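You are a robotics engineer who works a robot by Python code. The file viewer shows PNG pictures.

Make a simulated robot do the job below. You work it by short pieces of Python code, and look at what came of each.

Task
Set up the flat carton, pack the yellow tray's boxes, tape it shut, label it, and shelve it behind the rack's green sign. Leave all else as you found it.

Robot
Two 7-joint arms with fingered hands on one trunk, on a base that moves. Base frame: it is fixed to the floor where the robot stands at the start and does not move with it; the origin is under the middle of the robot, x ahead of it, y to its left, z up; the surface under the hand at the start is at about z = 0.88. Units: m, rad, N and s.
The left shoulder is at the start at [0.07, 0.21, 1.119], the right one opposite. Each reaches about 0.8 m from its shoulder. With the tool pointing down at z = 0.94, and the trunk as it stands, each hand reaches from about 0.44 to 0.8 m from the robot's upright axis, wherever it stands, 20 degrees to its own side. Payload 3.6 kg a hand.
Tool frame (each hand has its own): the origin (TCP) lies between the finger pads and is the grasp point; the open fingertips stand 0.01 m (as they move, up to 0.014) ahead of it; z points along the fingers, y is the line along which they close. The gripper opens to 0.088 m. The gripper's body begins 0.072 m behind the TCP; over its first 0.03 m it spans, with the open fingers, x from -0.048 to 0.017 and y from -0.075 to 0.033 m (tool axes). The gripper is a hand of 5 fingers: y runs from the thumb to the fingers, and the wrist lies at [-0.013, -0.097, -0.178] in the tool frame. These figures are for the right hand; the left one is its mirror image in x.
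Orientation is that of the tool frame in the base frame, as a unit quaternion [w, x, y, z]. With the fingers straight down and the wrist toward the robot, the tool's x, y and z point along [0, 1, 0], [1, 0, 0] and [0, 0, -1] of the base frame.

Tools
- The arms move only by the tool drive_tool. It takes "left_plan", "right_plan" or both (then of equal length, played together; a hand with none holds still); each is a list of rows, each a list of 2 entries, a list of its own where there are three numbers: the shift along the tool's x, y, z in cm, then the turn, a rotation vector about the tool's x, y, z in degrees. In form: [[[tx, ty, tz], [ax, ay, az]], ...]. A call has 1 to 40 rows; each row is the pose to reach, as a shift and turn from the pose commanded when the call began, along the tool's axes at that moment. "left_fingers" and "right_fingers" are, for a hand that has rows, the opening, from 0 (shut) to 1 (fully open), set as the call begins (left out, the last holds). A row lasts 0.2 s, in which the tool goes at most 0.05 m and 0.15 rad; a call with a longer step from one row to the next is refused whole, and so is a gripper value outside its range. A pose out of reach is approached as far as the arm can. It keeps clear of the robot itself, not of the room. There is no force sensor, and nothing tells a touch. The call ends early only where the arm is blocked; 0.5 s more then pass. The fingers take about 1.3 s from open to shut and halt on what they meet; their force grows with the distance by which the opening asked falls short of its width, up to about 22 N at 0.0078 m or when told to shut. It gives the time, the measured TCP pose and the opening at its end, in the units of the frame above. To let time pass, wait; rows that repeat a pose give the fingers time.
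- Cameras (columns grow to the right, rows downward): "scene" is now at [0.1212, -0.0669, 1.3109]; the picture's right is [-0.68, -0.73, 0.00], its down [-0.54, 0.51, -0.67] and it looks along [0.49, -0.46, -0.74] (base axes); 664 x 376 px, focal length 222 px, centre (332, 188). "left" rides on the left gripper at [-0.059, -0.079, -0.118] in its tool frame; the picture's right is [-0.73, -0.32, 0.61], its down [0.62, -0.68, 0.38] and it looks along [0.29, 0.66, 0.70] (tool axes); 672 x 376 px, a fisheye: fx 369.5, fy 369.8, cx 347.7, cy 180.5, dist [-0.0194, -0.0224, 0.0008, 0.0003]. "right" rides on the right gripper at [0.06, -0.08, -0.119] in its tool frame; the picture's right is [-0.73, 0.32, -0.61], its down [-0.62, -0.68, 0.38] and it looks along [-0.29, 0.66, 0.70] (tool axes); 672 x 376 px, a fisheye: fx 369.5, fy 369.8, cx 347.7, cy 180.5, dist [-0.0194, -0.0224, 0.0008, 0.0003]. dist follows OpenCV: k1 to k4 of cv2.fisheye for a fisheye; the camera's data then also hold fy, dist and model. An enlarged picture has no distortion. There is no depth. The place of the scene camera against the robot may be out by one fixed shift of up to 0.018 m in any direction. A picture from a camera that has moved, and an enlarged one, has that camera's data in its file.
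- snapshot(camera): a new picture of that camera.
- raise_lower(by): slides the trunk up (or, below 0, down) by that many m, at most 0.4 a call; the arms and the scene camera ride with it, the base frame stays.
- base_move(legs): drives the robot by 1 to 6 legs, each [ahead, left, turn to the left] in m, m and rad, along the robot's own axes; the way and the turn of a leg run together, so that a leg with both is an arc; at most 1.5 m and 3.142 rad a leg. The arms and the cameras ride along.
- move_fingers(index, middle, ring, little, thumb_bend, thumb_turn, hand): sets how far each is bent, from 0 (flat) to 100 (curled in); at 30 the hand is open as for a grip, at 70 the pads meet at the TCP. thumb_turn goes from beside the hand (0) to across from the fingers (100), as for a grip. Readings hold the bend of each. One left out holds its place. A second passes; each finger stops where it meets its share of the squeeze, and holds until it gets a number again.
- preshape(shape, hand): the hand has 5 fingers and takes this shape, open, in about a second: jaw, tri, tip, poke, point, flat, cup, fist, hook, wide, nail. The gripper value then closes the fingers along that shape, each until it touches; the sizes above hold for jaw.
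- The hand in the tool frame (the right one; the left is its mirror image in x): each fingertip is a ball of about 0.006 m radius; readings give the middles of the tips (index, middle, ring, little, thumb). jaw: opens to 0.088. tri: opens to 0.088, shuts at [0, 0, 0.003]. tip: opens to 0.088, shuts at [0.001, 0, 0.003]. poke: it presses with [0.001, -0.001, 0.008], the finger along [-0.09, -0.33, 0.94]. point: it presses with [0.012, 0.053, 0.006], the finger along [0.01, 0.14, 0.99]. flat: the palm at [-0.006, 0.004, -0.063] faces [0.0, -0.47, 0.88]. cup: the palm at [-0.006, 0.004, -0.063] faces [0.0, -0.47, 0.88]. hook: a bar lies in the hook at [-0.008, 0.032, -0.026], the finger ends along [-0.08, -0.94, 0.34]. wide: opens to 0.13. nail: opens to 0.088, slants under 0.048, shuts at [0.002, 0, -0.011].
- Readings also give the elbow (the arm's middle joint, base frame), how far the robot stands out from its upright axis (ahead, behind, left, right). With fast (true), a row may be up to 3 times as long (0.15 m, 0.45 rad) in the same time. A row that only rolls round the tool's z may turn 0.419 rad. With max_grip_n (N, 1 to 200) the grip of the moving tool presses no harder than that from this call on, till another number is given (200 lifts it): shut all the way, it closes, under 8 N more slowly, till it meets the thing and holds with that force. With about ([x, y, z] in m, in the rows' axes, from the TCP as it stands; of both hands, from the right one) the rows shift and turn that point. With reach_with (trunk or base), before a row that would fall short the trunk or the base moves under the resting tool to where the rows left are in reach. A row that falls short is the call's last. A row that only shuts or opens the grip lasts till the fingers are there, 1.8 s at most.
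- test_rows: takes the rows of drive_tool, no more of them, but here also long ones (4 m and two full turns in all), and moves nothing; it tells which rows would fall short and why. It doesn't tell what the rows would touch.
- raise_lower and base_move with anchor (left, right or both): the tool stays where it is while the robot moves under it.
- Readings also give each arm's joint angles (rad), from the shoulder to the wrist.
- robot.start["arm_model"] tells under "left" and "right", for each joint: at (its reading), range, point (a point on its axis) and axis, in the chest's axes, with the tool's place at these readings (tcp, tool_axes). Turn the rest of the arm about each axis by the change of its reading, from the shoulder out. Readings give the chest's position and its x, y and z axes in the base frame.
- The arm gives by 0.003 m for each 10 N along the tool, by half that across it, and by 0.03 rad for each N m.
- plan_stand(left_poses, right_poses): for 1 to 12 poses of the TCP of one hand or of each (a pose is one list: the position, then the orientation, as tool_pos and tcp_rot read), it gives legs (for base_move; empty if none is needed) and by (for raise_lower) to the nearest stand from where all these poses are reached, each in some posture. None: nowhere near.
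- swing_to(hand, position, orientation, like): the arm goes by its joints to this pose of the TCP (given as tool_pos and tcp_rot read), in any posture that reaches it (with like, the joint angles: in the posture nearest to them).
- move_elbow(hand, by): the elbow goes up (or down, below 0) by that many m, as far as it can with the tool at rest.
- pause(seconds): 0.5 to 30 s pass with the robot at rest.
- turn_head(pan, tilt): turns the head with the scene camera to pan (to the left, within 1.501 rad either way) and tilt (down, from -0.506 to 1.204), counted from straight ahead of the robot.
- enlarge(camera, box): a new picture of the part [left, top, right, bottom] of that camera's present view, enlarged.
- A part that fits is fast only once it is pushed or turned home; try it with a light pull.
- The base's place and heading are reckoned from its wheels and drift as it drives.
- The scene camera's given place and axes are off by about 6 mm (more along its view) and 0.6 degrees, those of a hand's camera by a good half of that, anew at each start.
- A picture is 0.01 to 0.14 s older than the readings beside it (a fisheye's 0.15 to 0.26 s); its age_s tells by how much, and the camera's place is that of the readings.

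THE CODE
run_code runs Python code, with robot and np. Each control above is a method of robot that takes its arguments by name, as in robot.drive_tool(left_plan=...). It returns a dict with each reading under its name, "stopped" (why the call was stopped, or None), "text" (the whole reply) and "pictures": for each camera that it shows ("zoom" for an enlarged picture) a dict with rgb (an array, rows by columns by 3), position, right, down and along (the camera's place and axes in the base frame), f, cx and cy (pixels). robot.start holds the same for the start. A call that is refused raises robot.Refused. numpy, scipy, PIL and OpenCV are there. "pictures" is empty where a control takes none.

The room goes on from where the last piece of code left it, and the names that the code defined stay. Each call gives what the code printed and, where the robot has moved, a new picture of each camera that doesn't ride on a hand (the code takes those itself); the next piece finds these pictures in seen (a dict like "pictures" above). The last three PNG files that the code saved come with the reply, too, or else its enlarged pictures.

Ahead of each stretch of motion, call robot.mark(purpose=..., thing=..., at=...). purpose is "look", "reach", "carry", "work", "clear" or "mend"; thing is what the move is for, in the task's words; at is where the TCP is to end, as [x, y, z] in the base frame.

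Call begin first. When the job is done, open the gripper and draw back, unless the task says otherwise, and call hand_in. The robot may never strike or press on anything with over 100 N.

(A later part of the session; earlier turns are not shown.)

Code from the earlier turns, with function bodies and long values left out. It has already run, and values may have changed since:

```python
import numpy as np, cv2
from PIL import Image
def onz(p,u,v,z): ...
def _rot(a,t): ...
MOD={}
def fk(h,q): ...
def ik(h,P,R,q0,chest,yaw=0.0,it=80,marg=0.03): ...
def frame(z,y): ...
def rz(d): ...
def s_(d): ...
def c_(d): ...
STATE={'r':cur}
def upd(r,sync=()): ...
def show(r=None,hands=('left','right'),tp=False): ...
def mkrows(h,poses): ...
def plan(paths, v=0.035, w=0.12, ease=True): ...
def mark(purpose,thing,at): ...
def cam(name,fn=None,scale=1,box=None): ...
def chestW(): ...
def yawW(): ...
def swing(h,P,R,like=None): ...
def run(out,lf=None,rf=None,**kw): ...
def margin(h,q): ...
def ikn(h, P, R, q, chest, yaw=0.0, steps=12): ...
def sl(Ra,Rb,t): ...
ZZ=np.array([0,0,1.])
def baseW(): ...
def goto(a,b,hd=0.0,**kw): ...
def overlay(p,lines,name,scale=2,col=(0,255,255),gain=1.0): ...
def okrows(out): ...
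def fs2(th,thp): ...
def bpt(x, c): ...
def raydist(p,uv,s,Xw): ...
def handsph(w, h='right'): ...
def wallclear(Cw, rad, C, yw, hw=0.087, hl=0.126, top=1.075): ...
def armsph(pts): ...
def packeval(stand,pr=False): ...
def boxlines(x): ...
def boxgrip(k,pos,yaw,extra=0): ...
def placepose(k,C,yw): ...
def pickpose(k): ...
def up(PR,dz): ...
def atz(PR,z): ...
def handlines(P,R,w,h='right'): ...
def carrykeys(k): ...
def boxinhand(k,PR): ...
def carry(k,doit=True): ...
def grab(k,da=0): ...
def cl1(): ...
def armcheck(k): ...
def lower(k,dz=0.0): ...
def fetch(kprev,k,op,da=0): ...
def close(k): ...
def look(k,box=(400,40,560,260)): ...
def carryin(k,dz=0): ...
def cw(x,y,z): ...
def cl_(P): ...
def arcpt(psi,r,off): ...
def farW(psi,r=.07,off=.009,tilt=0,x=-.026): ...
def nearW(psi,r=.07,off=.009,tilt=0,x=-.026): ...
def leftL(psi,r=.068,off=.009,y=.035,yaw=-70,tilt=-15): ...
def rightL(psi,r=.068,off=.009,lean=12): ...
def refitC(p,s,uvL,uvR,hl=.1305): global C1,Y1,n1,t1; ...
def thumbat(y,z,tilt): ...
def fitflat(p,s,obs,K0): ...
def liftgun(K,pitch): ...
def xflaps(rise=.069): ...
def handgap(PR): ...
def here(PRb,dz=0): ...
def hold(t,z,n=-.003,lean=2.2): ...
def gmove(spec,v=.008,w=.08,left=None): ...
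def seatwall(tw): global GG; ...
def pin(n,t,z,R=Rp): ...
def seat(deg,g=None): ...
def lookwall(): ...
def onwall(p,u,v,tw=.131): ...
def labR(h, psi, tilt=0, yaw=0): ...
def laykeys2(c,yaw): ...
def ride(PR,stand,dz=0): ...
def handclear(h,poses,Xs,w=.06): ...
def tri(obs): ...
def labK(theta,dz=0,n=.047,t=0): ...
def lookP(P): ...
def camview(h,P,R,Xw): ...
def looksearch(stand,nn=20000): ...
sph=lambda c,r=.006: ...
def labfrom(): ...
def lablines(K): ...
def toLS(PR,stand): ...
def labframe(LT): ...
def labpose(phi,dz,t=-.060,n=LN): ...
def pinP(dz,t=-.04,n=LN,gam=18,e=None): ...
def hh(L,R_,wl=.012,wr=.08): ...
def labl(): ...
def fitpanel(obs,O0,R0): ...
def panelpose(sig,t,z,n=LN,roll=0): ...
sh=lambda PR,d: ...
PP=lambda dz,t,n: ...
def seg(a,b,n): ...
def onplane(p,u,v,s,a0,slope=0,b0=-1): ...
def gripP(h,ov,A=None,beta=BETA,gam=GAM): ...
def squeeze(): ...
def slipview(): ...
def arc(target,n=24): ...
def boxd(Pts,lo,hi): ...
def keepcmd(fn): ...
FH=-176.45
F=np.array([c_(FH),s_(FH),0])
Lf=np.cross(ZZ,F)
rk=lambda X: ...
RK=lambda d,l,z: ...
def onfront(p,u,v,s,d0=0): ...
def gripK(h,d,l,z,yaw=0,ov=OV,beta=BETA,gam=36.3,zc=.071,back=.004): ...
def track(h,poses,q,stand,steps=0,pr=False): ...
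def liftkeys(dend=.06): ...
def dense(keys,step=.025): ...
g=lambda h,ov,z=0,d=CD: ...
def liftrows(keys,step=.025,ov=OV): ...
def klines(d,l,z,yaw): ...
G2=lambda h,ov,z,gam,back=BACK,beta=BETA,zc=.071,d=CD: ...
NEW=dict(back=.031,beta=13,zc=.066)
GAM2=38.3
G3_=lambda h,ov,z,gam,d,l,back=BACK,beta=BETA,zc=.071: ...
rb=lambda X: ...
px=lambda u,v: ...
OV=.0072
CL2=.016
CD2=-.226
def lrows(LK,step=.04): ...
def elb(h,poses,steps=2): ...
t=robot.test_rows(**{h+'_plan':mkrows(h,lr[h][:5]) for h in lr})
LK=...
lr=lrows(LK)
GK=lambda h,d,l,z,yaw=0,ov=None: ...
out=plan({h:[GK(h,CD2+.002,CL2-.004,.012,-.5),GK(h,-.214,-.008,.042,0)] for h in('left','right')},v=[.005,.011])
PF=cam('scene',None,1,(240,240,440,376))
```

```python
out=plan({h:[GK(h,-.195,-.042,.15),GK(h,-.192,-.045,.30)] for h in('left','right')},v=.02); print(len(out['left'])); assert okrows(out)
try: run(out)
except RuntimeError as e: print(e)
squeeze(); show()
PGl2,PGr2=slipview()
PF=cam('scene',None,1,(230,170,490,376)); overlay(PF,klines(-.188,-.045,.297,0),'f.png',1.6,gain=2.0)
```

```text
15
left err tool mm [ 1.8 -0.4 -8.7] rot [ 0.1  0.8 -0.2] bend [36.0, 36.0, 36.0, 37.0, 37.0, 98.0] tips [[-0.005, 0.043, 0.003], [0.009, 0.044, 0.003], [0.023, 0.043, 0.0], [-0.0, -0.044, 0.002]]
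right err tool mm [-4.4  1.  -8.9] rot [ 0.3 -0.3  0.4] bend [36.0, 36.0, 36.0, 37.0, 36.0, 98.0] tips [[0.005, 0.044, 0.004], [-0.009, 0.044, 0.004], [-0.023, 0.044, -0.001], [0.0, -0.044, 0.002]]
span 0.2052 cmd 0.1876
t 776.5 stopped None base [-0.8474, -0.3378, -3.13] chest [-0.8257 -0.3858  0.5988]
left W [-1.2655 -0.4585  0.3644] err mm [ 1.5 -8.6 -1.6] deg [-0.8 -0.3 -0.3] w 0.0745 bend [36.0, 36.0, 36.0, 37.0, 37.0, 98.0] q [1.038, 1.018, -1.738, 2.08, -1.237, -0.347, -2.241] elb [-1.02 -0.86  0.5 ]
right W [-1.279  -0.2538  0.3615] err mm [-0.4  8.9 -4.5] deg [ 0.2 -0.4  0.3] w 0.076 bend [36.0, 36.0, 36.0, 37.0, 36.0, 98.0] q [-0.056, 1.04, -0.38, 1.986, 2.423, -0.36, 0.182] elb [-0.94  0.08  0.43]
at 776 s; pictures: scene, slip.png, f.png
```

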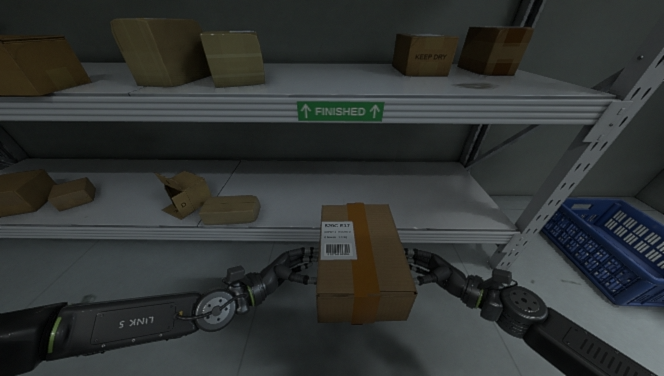

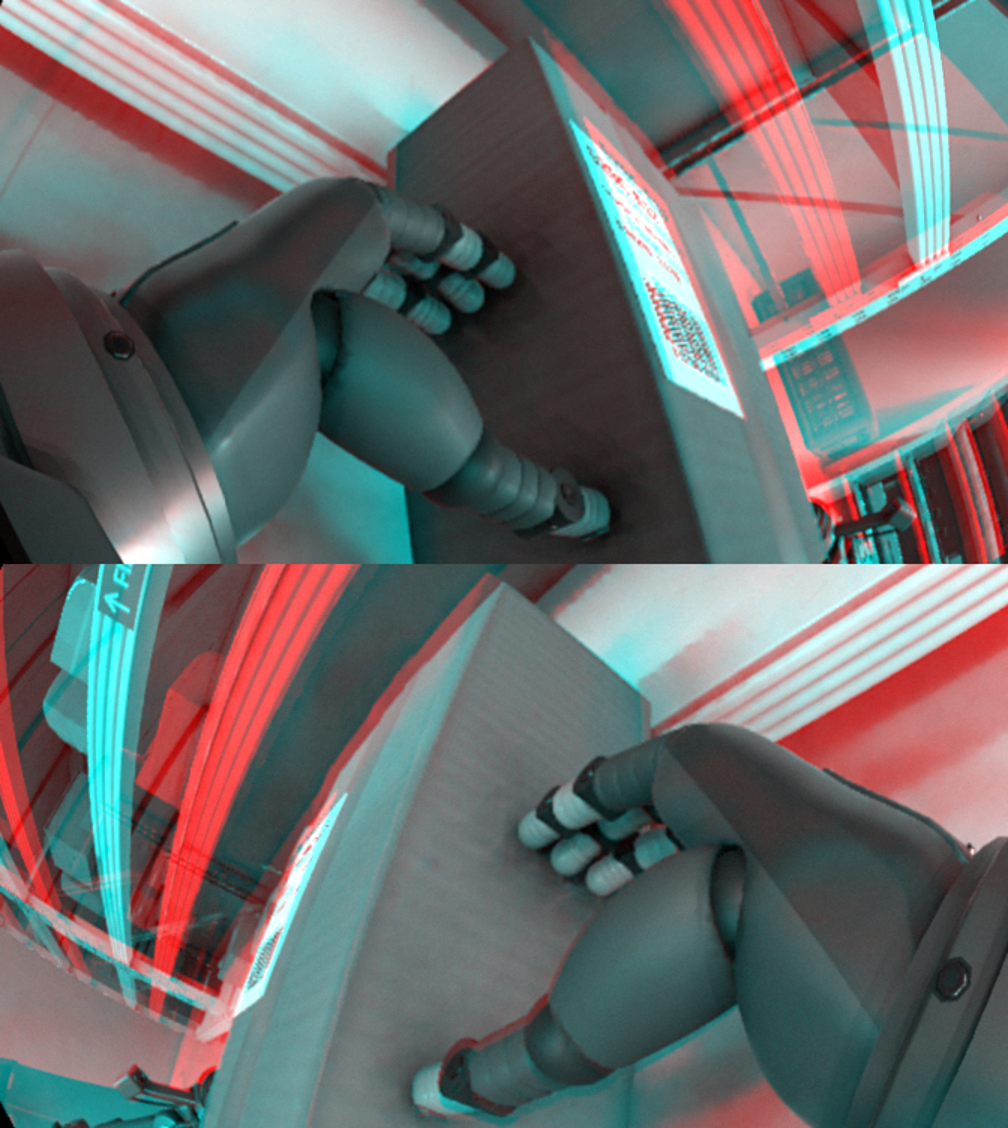

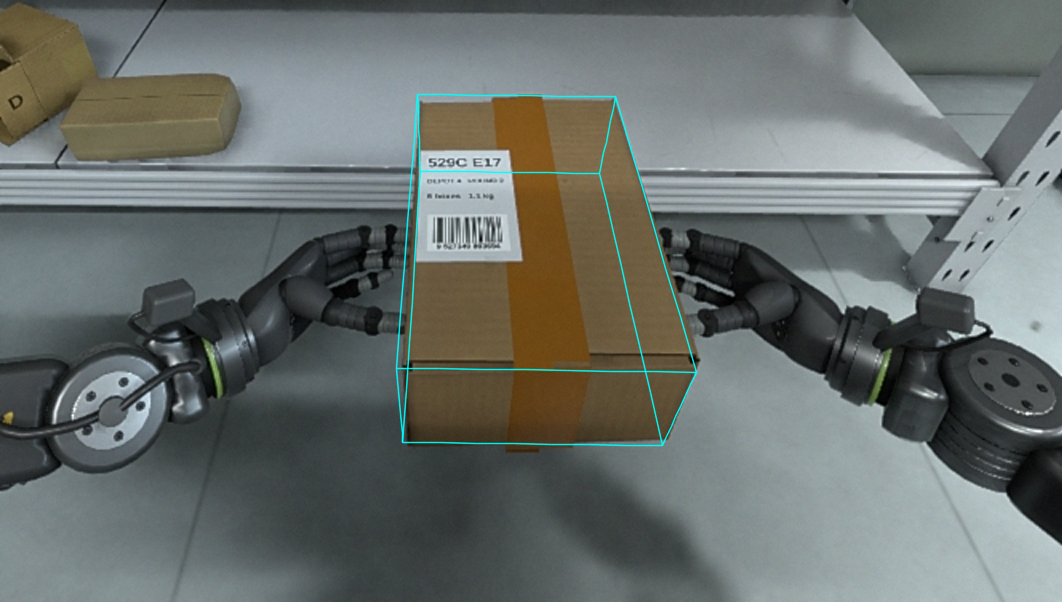

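```python
out=plan({h:[GK(h,-.19,-.035,.45),GK(h,-.188,-.02,.58),GK(h,-.182,-.012,.70)] for h in('left','right')},v=[.02,.016,.016]); print(len(out['left'])); assert okrows(out)
try: run(out)
except RuntimeError as e: print(e)
squeeze(); show()
PGl2,PGr2=slipview()
PF=cam('scene',None,1,(170,0,500,190)); overlay(PF,klines(-.178,-.012,.696,0),'f.png',1.6,gain=2.0)
```

```text
25
SHORT/STOPPED stopped in row 13 (left hand): the arm was blocked; the commanded pose is now the measured one {"left joints allow a turn about the tool's z of": [2.618, -0.524], "right joints allow a turn about the tool's z of": [1.92, 0.0]}
short
left err tool mm [0. 0. 0.] rot [0. 0. 0.] bend [36.0, 35.0, 36.0, 37.0, 39.0, 99.0] tips [[-0.005, 0.043, 0.003], [0.008, 0.044, 0.006], [0.023, 0.043, 0.0], [0.0, -0.038, 0.002]]
right err tool mm [0. 0. 0.] rot [0. 0. 0.] bend [36.0, 36.0, 36.0, 37.0, 39.0, 99.0] tips [[0.005, 0.044, 0.004], [-0.008, 0.043, 0.004], [-0.023, 0.044, -0.001], [0.0, -0.036, 0.004]]
span 0.2075 cmd 0.2075
t 779.4 stopped stopped in row 13 (left hand): the arm was blocked; the commanded pose is now the measured one base [-0.8475, -0.3378, -3.13] chest [-0.8257 -0.3875  0.5996]
left W [-1.2698 -0.4813  0.5497] err mm [0. 0. 0.] deg [0. 0. 0.] w 0.0744 bend [36.0, 35.0, 36.0, 37.0, 39.0, 99.0] q [1.852, 1.199, -2.019, 2.349, -0.297, -0.209, -2.688] elb [-1.   -0.89  0.62]
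right W [-1.2831 -0.2743  0.5548] err mm [0. 0. 0.] deg [0. 0. 0.] w 0.0747 bend [36.0, 36.0, 36.0, 37.0, 39.0, 99.0] q [0.998, 1.456, -1.087, 2.288, 2.15, -0.159, 1.056] elb [-0.99  0.11  0.58]
at 780 s; pictures: scene, slip.png, f.png
```

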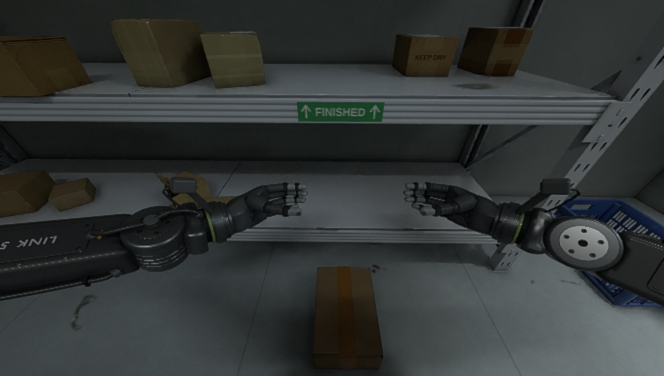

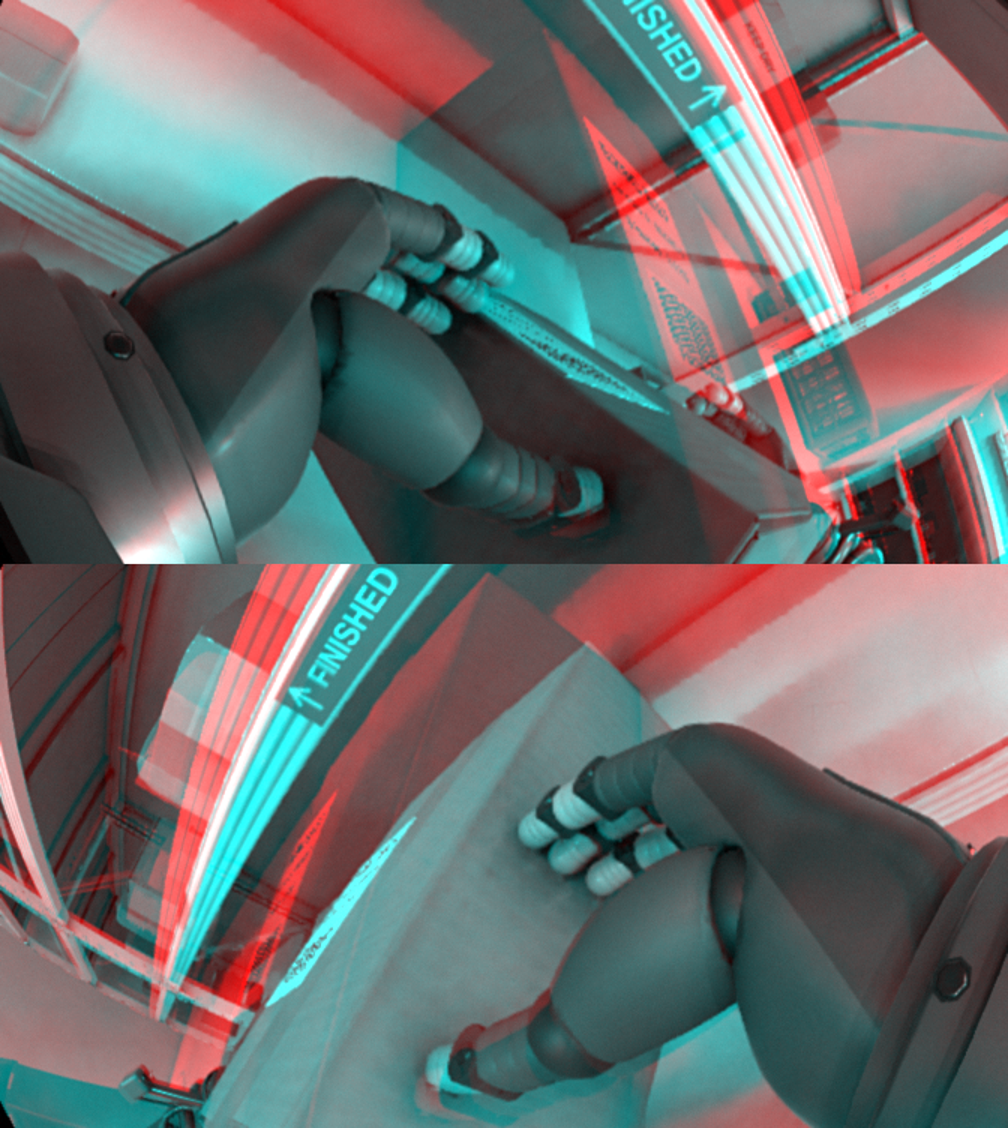

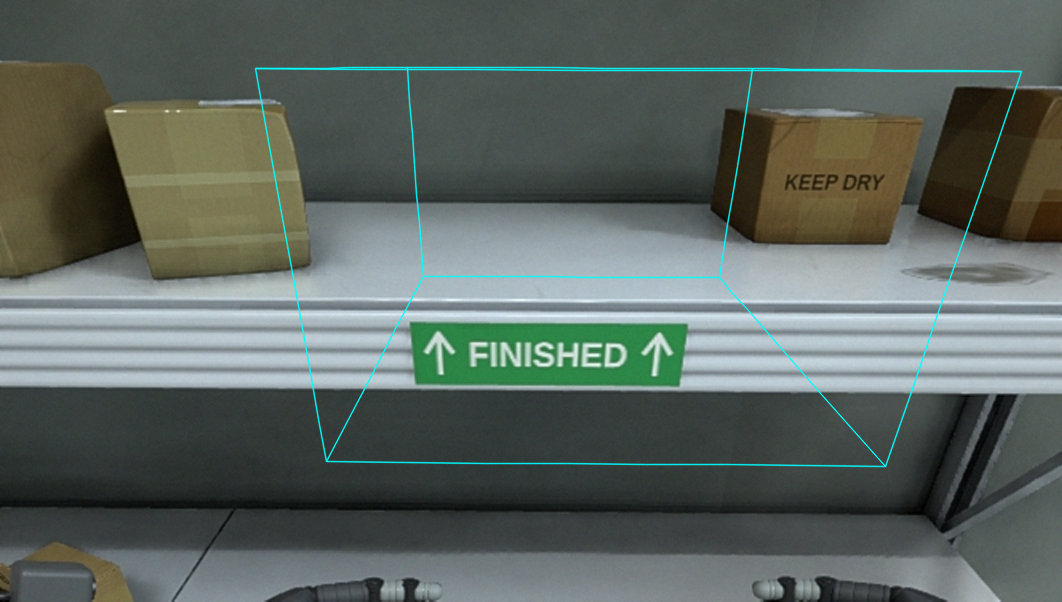

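```python
PF=cam('scene','f.png',1,(270,255,430,376)); print(PF['rgb'].shape)
im=np.clip(PF['rgb'].astype(float)*2,0,255).astype(np.uint8); Image.fromarray(im).resize((im.shape[1]*2,im.shape[0]*2),Image.BICUBIC).save('f.png')
ps=cam('scene'); Image.fromarray(np.clip(ps['rgb'].astype(float)*1.8,0,255).astype(np.uint8)).resize((1328,752),Image.BICUBIC).save('s.png')
```

```text
(376, 664, 3)
at 780 s; pictures: f.png, s.png
```

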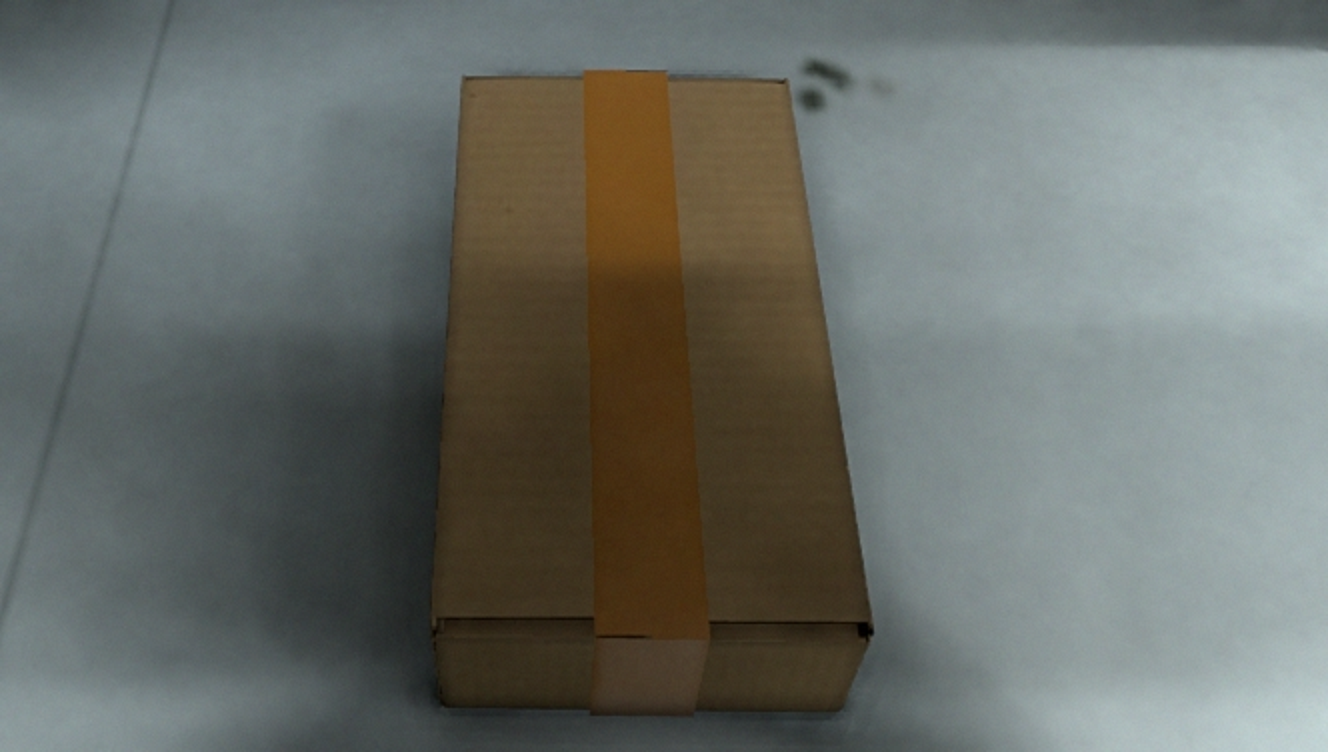

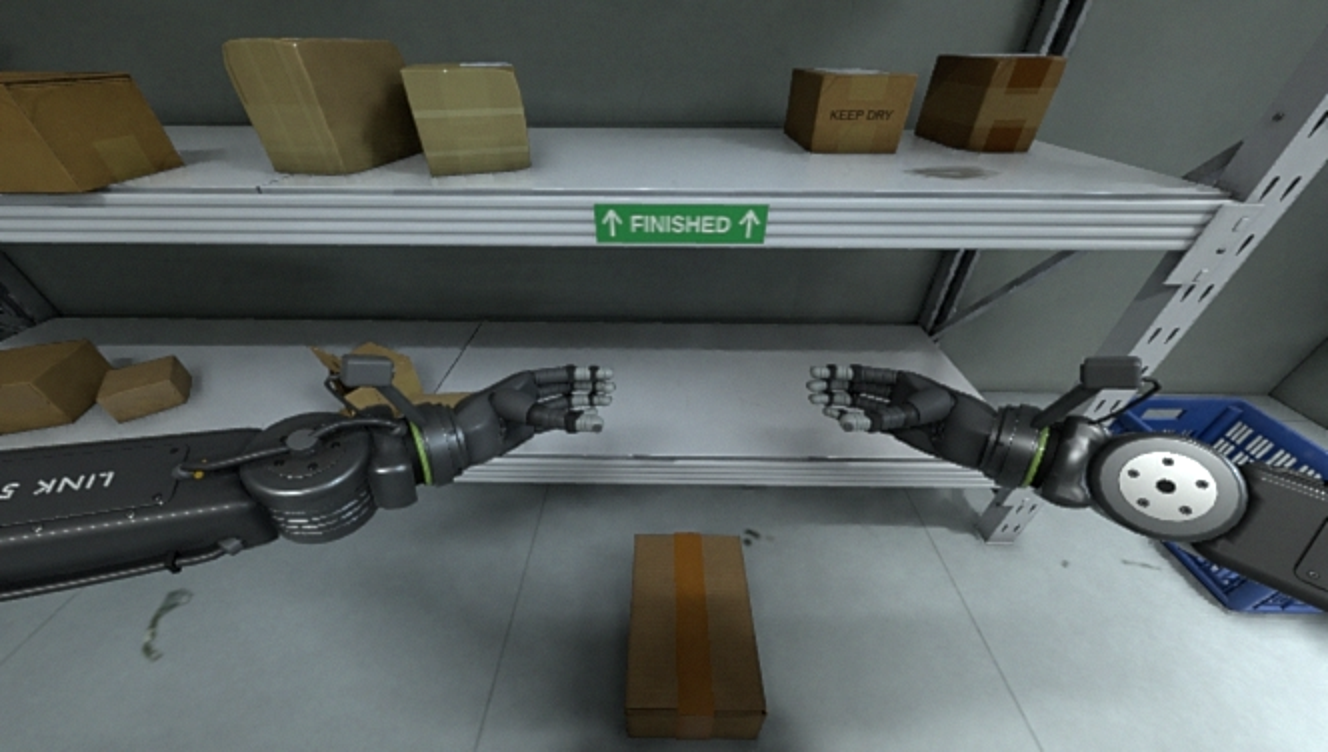

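```python
cs=np.array([rk(onz(PF,(u+.5)/2-.5,(v+.5)/2-.5,.103)) for u,v in [(463,76),(788,80),(873,634),(432,631)]]); print(cs.round(4), cs.mean(0).round(4))
for a,b in((3,0),(2,1)): print('wall yaw',np.degrees(np.arctan2(cs[b,1]-cs[a,1],cs[b,0]-cs[a,0])).round(2),np.linalg.norm(cs[b]-cs[a]).round(4))
print([rk(onz(PF,(u+.5)/2-.5,(v+.5)/2-.5,0.001)).round(4) for u,v in [(441,707),(842,711)]])
print('base',rk(baseW()[0]).round(4), np.degrees(baseW()[1]), FH)
print({h:(MOD[h]['lo'].round(2),MOD[h]['hi'].round(2)) for h in MOD})
```

```text
[[-0.0621  0.0679  0.103 ]
 [-0.0622 -0.1176  0.103 ]
 [-0.3233 -0.1206  0.103 ]
 [-0.3245  0.0642  0.103 ]] [-0.193  -0.0265  0.103 ]
wall yaw 0.8 0.2624
wall yaw 0.67 0.2611
[array([-0.3248,  0.0651,  0.001 ]), array([-0.324 , -0.1207,  0.001 ])]
base [-0.6666  0.0123  0.    ] -176.03555297599414 -176.45
{'left': (array([-1.15, -0.4 , -2.57,  0.03, -2.86, -1.41, -3.  ]), array([2.97, 2.57, 2.57, 2.51, 2.86, 1.41, 3.  ])), 'right': (array([-1.15, -0.4 , -2.57,  0.03, -2.86, -1.41, -3.  ]), array([2.97, 2.57, 2.57, 2.51, 2.86, 1.41, 3.  ]))}
at 780 s; pictures: none, as the robot has not moved
```

```python
KD,KL,KY=-.193,-.027,.75
def pitched(PR,C0,C1,th,yaw0=0,yaw1=0):
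    P,R=PR; Rr=rz(yaw1)@_rot(Lf,np.radians(th))@rz(-yaw0); return C1+Rr@(P-C0),Rr@R
def poseA(h,th,ov,d=None,l=None,lift=0.0,yaw=None,NEWA=dict(back=.040,beta=13,zc=.069)):
    C0=RK(KD,KL,.0525); g=gripK(h,KD,KL,0,KY,ov=ov,gam=GAM2,**NEWA)
    C1=RK(KD if d is None else d,KL if l is None else l,.0525*c_(th)+.13*s_(th)+lift); return pitched(g,C0,C1,th,KY,KY if yaw is None else yaw)
def poseB(h,C,th,out=0.0,zg=.068,psi=0,roll=0,yaw=0,dep=.022):
    # C: centre of the carton; th=0 standing on end, th=90 flat; clamp across the thickness, zg from the lower (later near) end
    m=Lf if h=='right' else -Lf; z=m*c_(psi)+ZZ*s_(psi); y=F; R=frame(z,y); R=_rot(R[:,0],np.radians(roll*(1 if h=='right' else 1)))@R
    P=-m*(.093-dep+out)+ZZ*(zg-.13); return pitched((P,R),np.zeros(3),C,th,0,yaw)
def basegap(pts,B,hd):
    Fb=np.array([np.cos(hd),np.sin(hd),0]); Lb=np.array([-np.sin(hd),np.cos(hd),0])
    S=np.vstack([pts[1]+(pts[3]-pts[1])*np.linspace(.5,1,5)[:,None],pts[3]+(pts[5]-pts[3])*np.linspace(0,1,12)[:,None]])
    x=(S-B)@Fb; y=np.abs((S-B)@Lb); r=.13
    dxy=np.hypot(np.maximum(x-(.215-r),0),np.maximum(y-(.235-r),0))-r
    return float(np.hypot(np.maximum(dxy,0),np.maximum(S[:,2]-.24,0)).min())
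B,hd=baseW()
for q in([0.082,0.251,-0.349,0.744,2.423,-0.979,-0.709],[0.087,0.281,-0.429,0.763,2.512,-0.941,-0.733]):
    pts=fk('right',np.array(q))[2]; print('gap',round(basegap((_rot([0,0,1],hd)@pts.T).T+chestW(),B,hd),3))
def trk(h,poses,q,chs,B,hd):
    qs=[];w=9;g=9
    for (P,R),ch in zip(poses,chs):
        q,e,pts=ik(h,P,R,np.array(q),ch,hd); qs.append(q); w=min(w,margin(h,q).min() if e<1.5e-3 else -10*e); g=min(g,basegap(pts,B,hd))
    qs=np.array(qs); return round(float(w),2),round(g,3),round(float(np.abs(np.diff(qs,axis=0)).max()),2),qs
rng=np.random.default_rng(1)
def seqAB(h,ds=-.21):
    A=[poseA(h,t,0,d=KD+(ds-KD)*t/90,l=KL,lift=.005*(0<t<90)) for t in range(0,91,10)]
    Cs=RK(ds,KL,.13); b0=poseB(h,Cs,0,out=.05); a1=poseA(h,90,-.04,d=ds)
    T_=[(a1[0]+(b0[0]-a1[0])*f,sl(a1[1],b0[1],f)) for f in np.linspace(0,1,9)]
    Bq=[poseB(h,Cs,0)]+[poseB(h,RK(ds,KL,.13+.2*t/90),t) for t in range(10,91,10)]
    return A+T_+Bq
for cz,dx in((.6,.04),(.56,0),(.56,.04),(.52,0),(.52,-.04)):
    ch=chestW()+F*dx+ZZ*(cz-chestW()[2]); Bx=B+F*dx
    for h in('left','right'):
        S=seqAB(h); res=[]
        for k in range(25):
            q0=rng.uniform(MOD[h]['lo'],MOD[h]['hi']); q,e,pts=ik(h,*S[0],q0,ch,hd,it=150)
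            if e<1e-3:
                w,g,dq,qs=trk(h,S,q,[ch]*len(S),Bx,hd); res.append((min(w,(g-.07)*10),w,g,dq,q.round(2)))
        res.sort(key=lambda r:-r[0])
        for r_ in res[:2]: print(cz,dx,h,*r_[1:])
```

```text
gap 0.057
gap 0.063
0.6 0.04 left -2.35 0.0 0.96 [ 0.06 -0.21  0.61  0.87  1.35 -1.29 -0.56]
0.6 0.04 left -2.35 0.05 0.63 [ 0.3   0.45 -1.32  0.87 -2.69 -0.81 -1.23]
0.6 0.04 right -2.52 0.081 0.6 [ 0.12  0.43 -0.65  0.73  2.79 -1.01 -0.81]
0.6 0.04 right -2.52 0.072 0.6 [ 0.31  0.54 -1.28  0.73 -2.82 -1.   -1.06]
0.56 0 left -0.1 0.086 0.63 [ 0.32  0.51 -1.19  1.04 -2.83 -0.66 -1.11]
0.56 0 left -0.1 0.086 0.63 [ 0.32  0.51 -1.2   1.04 -2.82 -0.66 -1.11]
0.56 0 right 0.13 0.081 0.44 [ 0.11  0.45 -0.52  0.92  2.6  -0.9  -0.61]
0.56 0 right 0.03 0.086 0.44 [ 0.13  0.48 -0.6   0.92  2.7  -0.88 -0.65]
0.56 0.04 left -0.13 0.084 0.63 [ 0.55  0.6  -1.79  1.18 -2.11 -0.81 -1.55]
0.56 0.04 left -0.13 0.084 0.63 [ 0.61  0.59 -1.9   1.18 -2.   -0.86 -1.59]
0.56 0.04 right 0.03 0.019 0.42 [-0.08  0.11  0.23  1.08  1.78 -1.2  -0.35]
0.56 0.04 right -0.58 0.13 0.52 [ 0.84  0.58 -2.45  1.07 -1.74 -1.22 -1.46]
0.52 0 left -0.2 0.105 0.51 [ 0.29  0.62 -1.14  1.29 -2.83 -0.51 -1.11]
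0.52 0 left -0.2 0.105 0.65 [ 0.99  0.5  -2.41  1.29 -1.57 -1.04 -1.64]
0.52 0 right 0.03 0.093 0.5 [ 0.09  0.63 -0.69  1.19  2.83 -0.72 -0.62]
0.52 0 right 0.03 0.093 0.5 [ 0.06  0.59 -0.59  1.19  2.7  -0.74 -0.55]
0.52 -0.04 left 0.03 0.058 0.34 [ 0.19  0.42 -0.7   1.14  2.65 -0.58 -0.55]
0.52 -0.04 left 0.03 0.058 0.34 [ 0.2   0.44 -0.74  1.14  2.72 -0.57 -0.59]
0.52 -0.04 right 0.15 0.083 0.36 [ 0.17  0.51 -0.55  1.03  2.58 -0.81 -0.47]
0.52 -0.04 right 0.13 0.07 0.38 [ 0.13  0.44 -0.4   1.03  2.38 -0.86 -0.38]
at 780 s; pictures: none, as the robot has not moved
```

```python
np.set_printoptions(linewidth=200,suppress=True)
ch=chestW()+ZZ*(.54-chestW()[2])
for h,q0 in(('right',[0.11,0.45,-0.52,0.92,2.6,-0.9,-0.61]),('right',[.6,.55,-1.9,1.1,-2.0,-.9,-1.5])):
    S=seqAB(h); w,g,dq,qs=trk(h,S,q0,[ch]*len(S),B,hd); print(h,w,g,dq)
    for i in range(0,len(S),2):
        p,R_,pts,_=fk(h,qs[i]); pw=(_rot([0,0,1],hd)@pts.T).T+ch
        print('  ',i,qs[i].round(2),rb(pw[3]).round(2),rb(pw[5]).round(2),round(basegap(pw,B,hd),3))
```

```text
right 0.09 0.084 0.45
   0 [ 0.07  0.51 -0.52  1.07  2.6  -0.83 -0.55] [ 0.11 -0.34  0.27] [ 0.33 -0.32  0.08] 0.112
   2 [ 0.14  0.84 -0.79  1.51  2.54 -0.47  0.08] [ 0.12 -0.42  0.33] [ 0.35 -0.32  0.17] 0.175
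   4 [ 0.55  1.04 -1.24  1.67  2.42 -0.39  0.73] [ 0.17 -0.46  0.39] [ 0.38 -0.32  0.24] 0.219
   6 [ 0.89  1.05 -1.52  1.64  2.32 -0.57  1.24] [ 0.21 -0.46  0.43] [ 0.42 -0.32  0.28] 0.256
   8 [ 1.02  0.95 -1.6   1.47  2.37 -0.85  1.51] [ 0.24 -0.44  0.43] [ 0.46 -0.32  0.29] 0.266
   10 [ 1.02  0.9  -1.61  1.25  2.45 -1.08  1.51] [ 0.25 -0.43  0.43] [ 0.49 -0.36  0.27] 0.263
   12 [ 0.83  0.97 -1.49  1.38  2.45 -0.73  1.09] [ 0.21 -0.44  0.41] [ 0.44 -0.35  0.24] 0.255
   14 [ 0.5   0.93 -1.19  1.37  2.6  -0.55  0.44] [ 0.18 -0.44  0.37] [ 0.39 -0.35  0.19] 0.223
   16 [ 0.21  0.71 -0.79  1.18  2.72 -0.68 -0.26] [ 0.14 -0.39  0.31] [ 0.37 -0.35  0.13] 0.168
   18 [ 0.24  0.43 -0.56  0.71  2.74 -1.11 -0.86] [ 0.16 -0.32  0.27] [ 0.36 -0.34  0.06] 0.103
   20 [ 0.11  0.53 -0.63  1.16  2.72 -0.73 -0.62] [ 0.12 -0.35  0.27] [ 0.35 -0.29  0.1 ] 0.115
   22 [ 0.16  0.86 -0.89  1.62  2.71 -0.35 -0.1 ] [ 0.12 -0.43  0.33] [ 0.33 -0.29  0.18] 0.16
   24 [ 0.71  1.14 -1.49  1.92  2.67 -0.16  0.52] [ 0.17 -0.47  0.42] [ 0.34 -0.29  0.27] 0.183
   26 [ 1.55  1.17 -2.24  2.09  2.58 -0.23  1.16] [ 0.21 -0.48  0.52] [ 0.35 -0.29  0.35] 0.224
   28 [ 1.98  1.12 -2.48  2.12  2.64 -0.51  1.59] [ 0.21 -0.48  0.58] [ 0.38 -0.29  0.43] 0.288
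right -0.6 0.141 0.53
   0 [ 0.73  0.69 -1.99  1.07 -2.13 -0.98 -1.3 ] [ 0.23 -0.38  0.34] [ 0.33 -0.32  0.08] 0.183
   2 [ 1.    0.91 -2.1   1.51 -2.13 -0.6  -1.06] [ 0.23 -0.43  0.42] [ 0.35 -0.32  0.17] 0.208
   4 [ 1.36  0.93 -2.37  1.67 -2.27 -0.43 -0.52] [ 0.26 -0.44  0.48] [ 0.38 -0.32  0.24] 0.231
   6 [ 1.58  0.84 -2.54  1.64 -2.69 -0.47  0.29] [ 0.28 -0.42  0.52] [ 0.42 -0.32  0.28] 0.267
   8 [ 1.53  0.72 -2.54  1.45 -2.83 -0.71  0.76] [ 0.31 -0.4   0.51] [ 0.46 -0.32  0.27] 0.291
   10 [ 1.41  0.67 -2.54  1.14 -2.83 -1.02  0.89] [ 0.31 -0.38  0.48] [ 0.48 -0.36  0.24] 0.283
   12 [ 1.42  0.81 -2.47  1.38 -2.82 -0.65  0.44] [ 0.29 -0.42  0.48] [ 0.44 -0.35  0.24] 0.287
   14 [ 1.03  0.91 -2.03  1.37 -2.71 -0.53 -0.22] [ 0.24 -0.43  0.42] [ 0.39 -0.35  0.19] 0.247
   16 [ 0.66  0.84 -1.65  1.18 -2.6  -0.7  -0.82] [ 0.21 -0.42  0.36] [ 0.37 -0.35  0.13] 0.21
   18 [ 0.51  0.58 -1.48  0.71 -2.61 -1.13 -1.18] [ 0.2  -0.35  0.3 ] [ 0.36 -0.34  0.06] 0.151
   20 [ 0.51  0.72 -1.48  1.16 -2.54 -0.76 -1.2 ] [ 0.19 -0.39  0.32] [ 0.35 -0.29  0.1 ] 0.166
   22 [ 0.63  0.97 -1.56  1.62 -2.47 -0.39 -0.97] [ 0.18 -0.44  0.38] [ 0.33 -0.29  0.18] 0.177
   24 [ 1.07  1.12 -1.93  1.92 -2.51 -0.18 -0.49] [ 0.2  -0.47  0.46] [ 0.34 -0.29  0.27] 0.183
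   26 [ 1.77  1.06 -2.54  2.09 -2.83 -0.2   0.35] [ 0.23 -0.47  0.55] [ 0.35 -0.29  0.35] 0.221
   28 [ 1.86  0.99 -2.54  2.11 -2.83 -0.31  0.76] [ 0.25 -0.45  0.57] [ 0.37 -0.27  0.38] 0.24
at 780 s; pictures: none, as the robot has not moved
```

```python
ZG,PSI,DEP=.056,-12,.027
def pB(h,C,th,out=0.0,yaw=None,**k): return poseB(h,C,th,out=out,zg=k.get('zg',ZG),psi=k.get('psi',PSI),dep=k.get('dep',DEP),yaw=KY if yaw is None else yaw)
def seqAB(h,ds,NA):
    A=[poseA(h,t,0,d=KD+(ds-KD)*t/90,l=KL,lift=.005*(0<t<90),NEWA=NA) for t in range(0,91,10)]
    Cs=RK(ds,KL,.13); b0=pB(h,Cs,0,out=.05); a1=poseA(h,90,-.03,d=ds,NEWA=NA)
    T_=[(a1[0]+(b0[0]-a1[0])*f,sl(a1[1],b0[1],f)) for f in np.linspace(0,1,9)]
    Bq=[pB(h,Cs,0)]+[pB(h,RK(ds,KL,.13+.16*t/90),t) for t in range(10,91,10)]
    return A+T_+Bq
def trkn(h,poses,q,ch,B,hd,thr=.3):
    qs=[];w=9;g=9
    for P,R in poses:
        q,e,pts=ik(h,P,R,np.array(q),ch,hd)
        if margin(h,q).min()<thr: q,e,pts=ikn(h,P,R,q,ch,hd,steps=1)
        qs.append(q); w=min(w,margin(h,q).min() if e<1.5e-3 else -10*e); g=min(g,basegap(pts,B,hd))
    qs=np.array(qs); return round(float(w),2),round(g,3),round(float(np.abs(np.diff(qs,axis=0)).max()),2),qs
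hd0=np.radians(FH+KY)
NA=dict(back=.040,beta=18,zc=.067)
for cz in(.50,.54,.57):
  for bd in(-.70,-.667,-.63):
    for ds in(-.20,-.23):
        Bx=RK(bd,KL-(KD-bd)*np.tan(np.radians(KY)),0); ch=Bx+ZZ*cz
        S=seqAB('right',ds,NA); q,e,_=ik('right',*S[0],[0.11,0.45,-0.52,0.92,2.5,-0.9,-0.61],ch,hd0)
        w,g,dq,qs=trkn('right',S,q,ch,Bx,hd0); print(cz,bd,ds,'|',w,g,dq,'q4min',qs[:,3].min().round(2),'|q6|',np.abs(qs[:10,5]).min().round(2),np.abs(qs[:,5]).max().round(2),qs[0].round(2))
```

```text
0.5 -0.7 -0.2 | 0.3 0.079 0.4 q4min 1.07 |q6| 0.26 1.11 [ 0.12  0.54 -0.61  1.27  2.48 -0.59 -0.27]
0.5 -0.7 -0.23 | 0.26 0.081 0.4 q4min 1.21 |q6| 0.24 1.02 [ 0.12  0.54 -0.61  1.27  2.48 -0.59 -0.27]
0.5 -0.667 -0.2 | 0.27 0.082 0.4 q4min 1.22 |q6| 0.18 1.01 [ 0.01  0.57 -0.58  1.39  2.49 -0.56 -0.3 ]
0.5 -0.667 -0.23 | 0.09 0.085 0.42 q4min 1.33 |q6| 0.16 0.92 [ 0.01  0.57 -0.58  1.39  2.49 -0.56 -0.3 ]
0.5 -0.63 -0.2 | 0.07 0.084 0.43 q4min 1.35 |q6| 0.11 0.92 [-0.11  0.6  -0.55  1.5   2.51 -0.53 -0.35]
0.5 -0.63 -0.23 | 0.03 0.078 0.59 q4min 1.44 |q6| 0.09 0.83 [-0.11  0.6  -0.55  1.5   2.51 -0.53 -0.35]
0.54 -0.7 -0.2 | 0.26 0.072 0.41 q4min 0.78 |q6| 0.33 1.15 [ 0.16  0.43 -0.58  1.04  2.49 -0.72 -0.4 ]
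0.54 -0.7 -0.23 | 0.33 0.073 0.4 q4min 0.95 |q6| 0.31 1.03 [ 0.16  0.43 -0.58  1.04  2.49 -0.72 -0.4 ]
0.54 -0.667 -0.2 | 0.32 0.073 0.4 q4min 0.97 |q6| 0.26 1.03 [ 0.05  0.47 -0.56  1.17  2.5  -0.68 -0.41]
0.54 -0.667 -0.23 | 0.21 0.072 0.4 q4min 1.1 |q6| 0.24 0.94 [ 0.05  0.47 -0.56  1.17  2.5  -0.68 -0.41]
0.54 -0.63 -0.2 | 0.2 0.073 0.4 q4min 1.12 |q6| 0.18 0.91 [-0.07  0.5  -0.53  1.29  2.52 -0.65 -0.45]
0.54 -0.63 -0.23 | 0.06 0.068 0.43 q4min 1.22 |q6| 0.15 0.82 [-0.07  0.5  -0.53  1.29  2.52 -0.65 -0.45]
0.57 -0.7 -0.2 | 0.23 0.082 0.45 q4min 0.34 |q6| 0.4 1.19 [ 0.22  0.34 -0.55  0.8   2.51 -0.83 -0.51]
0.57 -0.7 -0.23 | 0.32 0.067 0.4 q4min 0.68 |q6| 0.37 1.06 [ 0.22  0.34 -0.55  0.8   2.51 -0.83 -0.51]
0.57 -0.667 -0.2 | 0.31 0.069 0.4 q4min 0.7 |q6| 0.32 1.04 [ 0.1   0.39 -0.54  0.97  2.52 -0.78 -0.51]
0.57 -0.667 -0.23 | 0.28 0.062 0.39 q4min 0.87 |q6| 0.29 0.95 [ 0.1   0.39 -0.54  0.97  2.52 -0.78 -0.51]
0.57 -0.63 -0.2 | 0.29 0.061 0.39 q4min 0.91 |q6| 0.23 0.93 [-0.02  0.43 -0.52  1.1   2.53 -0.74 -0.54]
0.57 -0.63 -0.23 | 0.12 0.057 0.39 q4min 1.03 |q6| 0.21 0.84 [-0.02  0.43 -0.52  1.1   2.53 -0.74 -0.54]
at 780 s; pictures: none, as the robot has not moved
```

```python
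def ikq5(h,P,R,q,ch,hd,q5):
    q=np.array(q,float)
    for k in range(30):
        q,e,pts=ik(h,P,R,q,ch,hd); p,r_,pp,axs=fk(h,q); J=np.vstack([np.cross(axs,p-pp).T,axs.T]); n=np.linalg.svd(J)[2][-1]
        d=q5-q[4]
        if abs(d)<.005: break
        q=q+n*np.clip(d/n[4],-.15,.15)
    return q,e,pts
for cz in(.47,.49,.52):
  for bd in(-.75,-.72,-.69,-.667):
    Bx=RK(bd,KL-(KD-bd)*np.tan(np.radians(KY)),0); ch=Bx+ZZ*cz; o=[]
    for beta in(18,26):
        NA=dict(back=.040,beta=beta,zc=.065); S=seqAB('right',-.215,NA)
        for i in((0,19) if beta==18 else (0,)):
            q,e,pts=ikq5('right',*S[i],[0.11,0.45,-0.52,0.92,2.5,-0.9,-0.61],ch,hd0,2.4); o.append((round(basegap(pts,Bx,hd0),3),round(float(q[3]),2)))
        w,g,dq,qs=trkn('right',S,q if i==0 else ikq5('right',*S[0],q,ch,hd0,2.4)[0],ch,Bx,hd0); o.append((w,round(float(qs[:,3].min()),2)))
    print(cz,bd,o)
```

```text
0.47 -0.75 [(0.092, 1.21), (0.076, 1.11), (0.16, 1.05), (0.11, 1.26), (0.06, 0.93)]
0.47 -0.72 [(0.096, 1.34), (0.079, 1.25), (0.27, 1.22), (0.114, 1.39), (0.15, 1.16)]
0.47 -0.69 [(0.101, 1.45), (0.083, 1.37), (0.21, 1.34), (0.118, 1.49), (0.24, 1.33)]
0.47 -0.667 [(0.104, 1.52), (0.086, 1.46), (0.12, 1.42), (0.121, 1.57), (0.11, 1.42)]
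0.49 -0.75 [(0.09, 1.1), (0.076, 1.0), (0.17, 0.95), (0.108, 1.16), (0.04, 0.86)]
0.49 -0.72 [(0.093, 1.24), (0.077, 1.15), (0.25, 1.11), (0.112, 1.29), (0.14, 1.1)]
0.49 -0.69 [(0.097, 1.35), (0.08, 1.28), (0.27, 1.24), (0.117, 1.4), (0.24, 1.24)]
0.49 -0.667 [(0.101, 1.43), (0.083, 1.36), (0.15, 1.33), (0.121, 1.48), (0.18, 1.33)]
0.52 -0.75 [(0.087, 0.91), (0.075, 0.77), (0.15, 0.71), (0.104, 0.98), (0.03, 0.71)]
0.52 -0.72 [(0.088, 1.07), (0.071, 0.96), (0.25, 0.92), (0.108, 1.13), (0.13, 0.92)]
0.52 -0.69 [(0.092, 1.19), (0.072, 1.11), (0.34, 1.07), (0.113, 1.25), (0.22, 1.07)]
0.52 -0.667 [(0.095, 1.27), (0.074, 1.2), (0.27, 1.16), (0.117, 1.33), (0.26, 1.16)]
at 780 s; pictures: none, as the robot has not moved
```

```python
NA=dict(back=.040,beta=18,zc=.066); BD=-.685; CZ=.49; DS=-.21
Bx=RK(BD,KL-(KD-BD)*np.tan(np.radians(KY)),0); ch=Bx+ZZ*CZ; Cz0=_rot([0,0,1],hd0)
def kpts(C,th=0,yaw=0,n=9):
    g=np.linspace(-1,1,n); P=np.array([(a*.13,b*.093,c*.0525) for a in g for b in g for c in g if max(abs(a),abs(b),abs(c))==1])
    return C+(rz(yaw)@_rot(Lf,np.radians(th))@(np.c_[F,Lf,ZZ]@P.T)).T
XK=kpts(RK(KD,KL,.0525),0,KY)
XR=np.array([RK(0,l,z) for l in np.arange(-.6,.8,.02) for z in(.158,.19,.226,.6,.63,.667)]+[RK(0,-.57,z) for z in np.arange(0,1.1,.02)])
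for h in('left','right'):
    g=poseA(h,0,0,NEWA=NA); print(h,[rk(g[0]+g[1]@np.array(t)).round(3).tolist() for t in STATE['r'][h+'_fingertips']])
qL=np.array(STATE['r']['left_joint angles'])
for up,ov in((.12,-.05),(.2,-.05),(.28,-.03)):
    g=poseA('left',0,ov,NEWA=NA); tgt=(g[0]+ZZ*up-F*.01,g[1])
    qt,e,_=ikq5('left',*tgt,[0.1,0.9,-0.6,1.9,2.4,-0.4,0.2],ch,hd0,2.3)
    ps_=[]
    for s in np.linspace(0,1,21):
        p,R_,pts,_=fk('left',qL+(qt-qL)*s); ps_.append((Cz0@p+ch,Cz0@R_))
    print(up,qt.round(2),e.round(4),'rack',min(handclear('left',ps_,XR,.075)),'carton',min(handclear('left',ps_,XK,.075)))
    print(np.array([rk(p[0]) for p in ps_[::2]]).round(2).T)
```

```text
left [[-0.192, 0.072, 0.057], [-0.195, 0.069, 0.044], [-0.201, 0.074, 0.031], [-0.206, 0.088, 0.019], [-0.271, 0.07, 0.078]]
right [[-0.189, -0.125, 0.057], [-0.194, -0.125, 0.045], [-0.197, -0.13, 0.031], [-0.202, -0.142, 0.019], [-0.266, -0.124, 0.077]]
0.12 [-0.05  0.88 -0.44  1.83  2.3  -0.43  0.19] 0.0 rack 0.152 carton 0.063
[[-0.24 -0.21 -0.18 -0.16 -0.16 -0.16 -0.19 -0.21 -0.23 -0.24 -0.25]
 [ 0.04  0.04  0.05  0.06  0.07  0.08  0.07  0.07  0.07  0.09  0.12]
 [ 0.44  0.43  0.41  0.37  0.32  0.27  0.23  0.2   0.19  0.19  0.19]]
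0.2 [ 0.04  1.11 -0.49  2.05  2.3  -0.28  0.43] 0.0 rack 0.183 carton 0.122
[[-0.24 -0.22 -0.19 -0.18 -0.18 -0.19 -0.21 -0.23 -0.24 -0.25 -0.25]
 [ 0.04  0.04  0.06  0.07  0.08  0.08  0.09  0.08  0.09  0.1   0.12]
 [ 0.44  0.44  0.41  0.38  0.34  0.3   0.27  0.26  0.25  0.26  0.27]]
0.28 [ 0.6   1.34 -0.97  2.23  2.3  -0.08  0.7 ] 0.0001 rack 0.21 carton 0.18
[[-0.24 -0.22 -0.21 -0.2  -0.2  -0.21 -0.23 -0.24 -0.25 -0.25 -0.24]
 [ 0.04  0.05  0.06  0.08  0.09  0.09  0.09  0.09  0.09  0.09  0.1 ]
 [ 0.44  0.44  0.42  0.4   0.37  0.34  0.32  0.31  0.32  0.33  0.35]]
at 780 s; pictures: none, as the robot has not moved
```

```python
mark('mend','carton',poseA('right',0,0,NEWA=NA)[0])
p,h_=baseW(); dh=(hd0-h_+np.pi)%(2*np.pi)-np.pi; print(np.degrees(dh))
goto(Bx[0],Bx[1],h_+dh)
upd(robot.raise_lower(by=float(CZ-chestW()[2])),('left','right')); print(rk(baseW()[0]).round(4),np.degrees(baseW()[1]).round(2),chestW()[2])
PF=cam('scene',None,1,(250,215,410,335)); overlay(PF,klines(KD,KL,0,KY),'f.png',2,gain=2.0)
g=poseA('left',0,-.05,NEWA=NA); tgt=(g[0]+ZZ*.12-F*.01,g[1])
qt,e,_=ikq5('left',*tgt,[0.1,0.9,-0.6,1.9,2.4,-0.4,0.2],chestW(),yawW(),2.35); assert e<1e-3
swing('left',*tgt,like=qt); show()
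```

```text
0.3355529759941431
[-0.6866 -0.0362  0.    ] -175.92 0.4907
t 786.6 stopped None base [-0.8277, -0.2893, -3.128] chest [-0.8097 -0.3406  0.4902]
left W [-1.2406 -0.5236  0.1855] err mm [-0.1 -0.5 -0.5] deg [ 0.1 -0.3 -0. ] w 0.0759 bend [36.0, 36.0, 36.0, 37.0, 35.0, 98.0] q [-0.049, 0.883, -0.44, 1.829, 2.302, -0.431, 0.197] elb [-0.86 -0.79  0.29]
right W [-1.2683 -0.2319  0.4461] err mm [-0.6 -1.2 -1.5] deg [0. 0. 0.] w 0.0766 bend [36.0, 36.0, 36.0, 37.0, 35.0, 98.0] q [1.018, 1.459, -1.11, 2.295, 2.105, -0.147, 1.105] elb [-0.98  0.16  0.47]
at 787 s; pictures: scene, f.png
```

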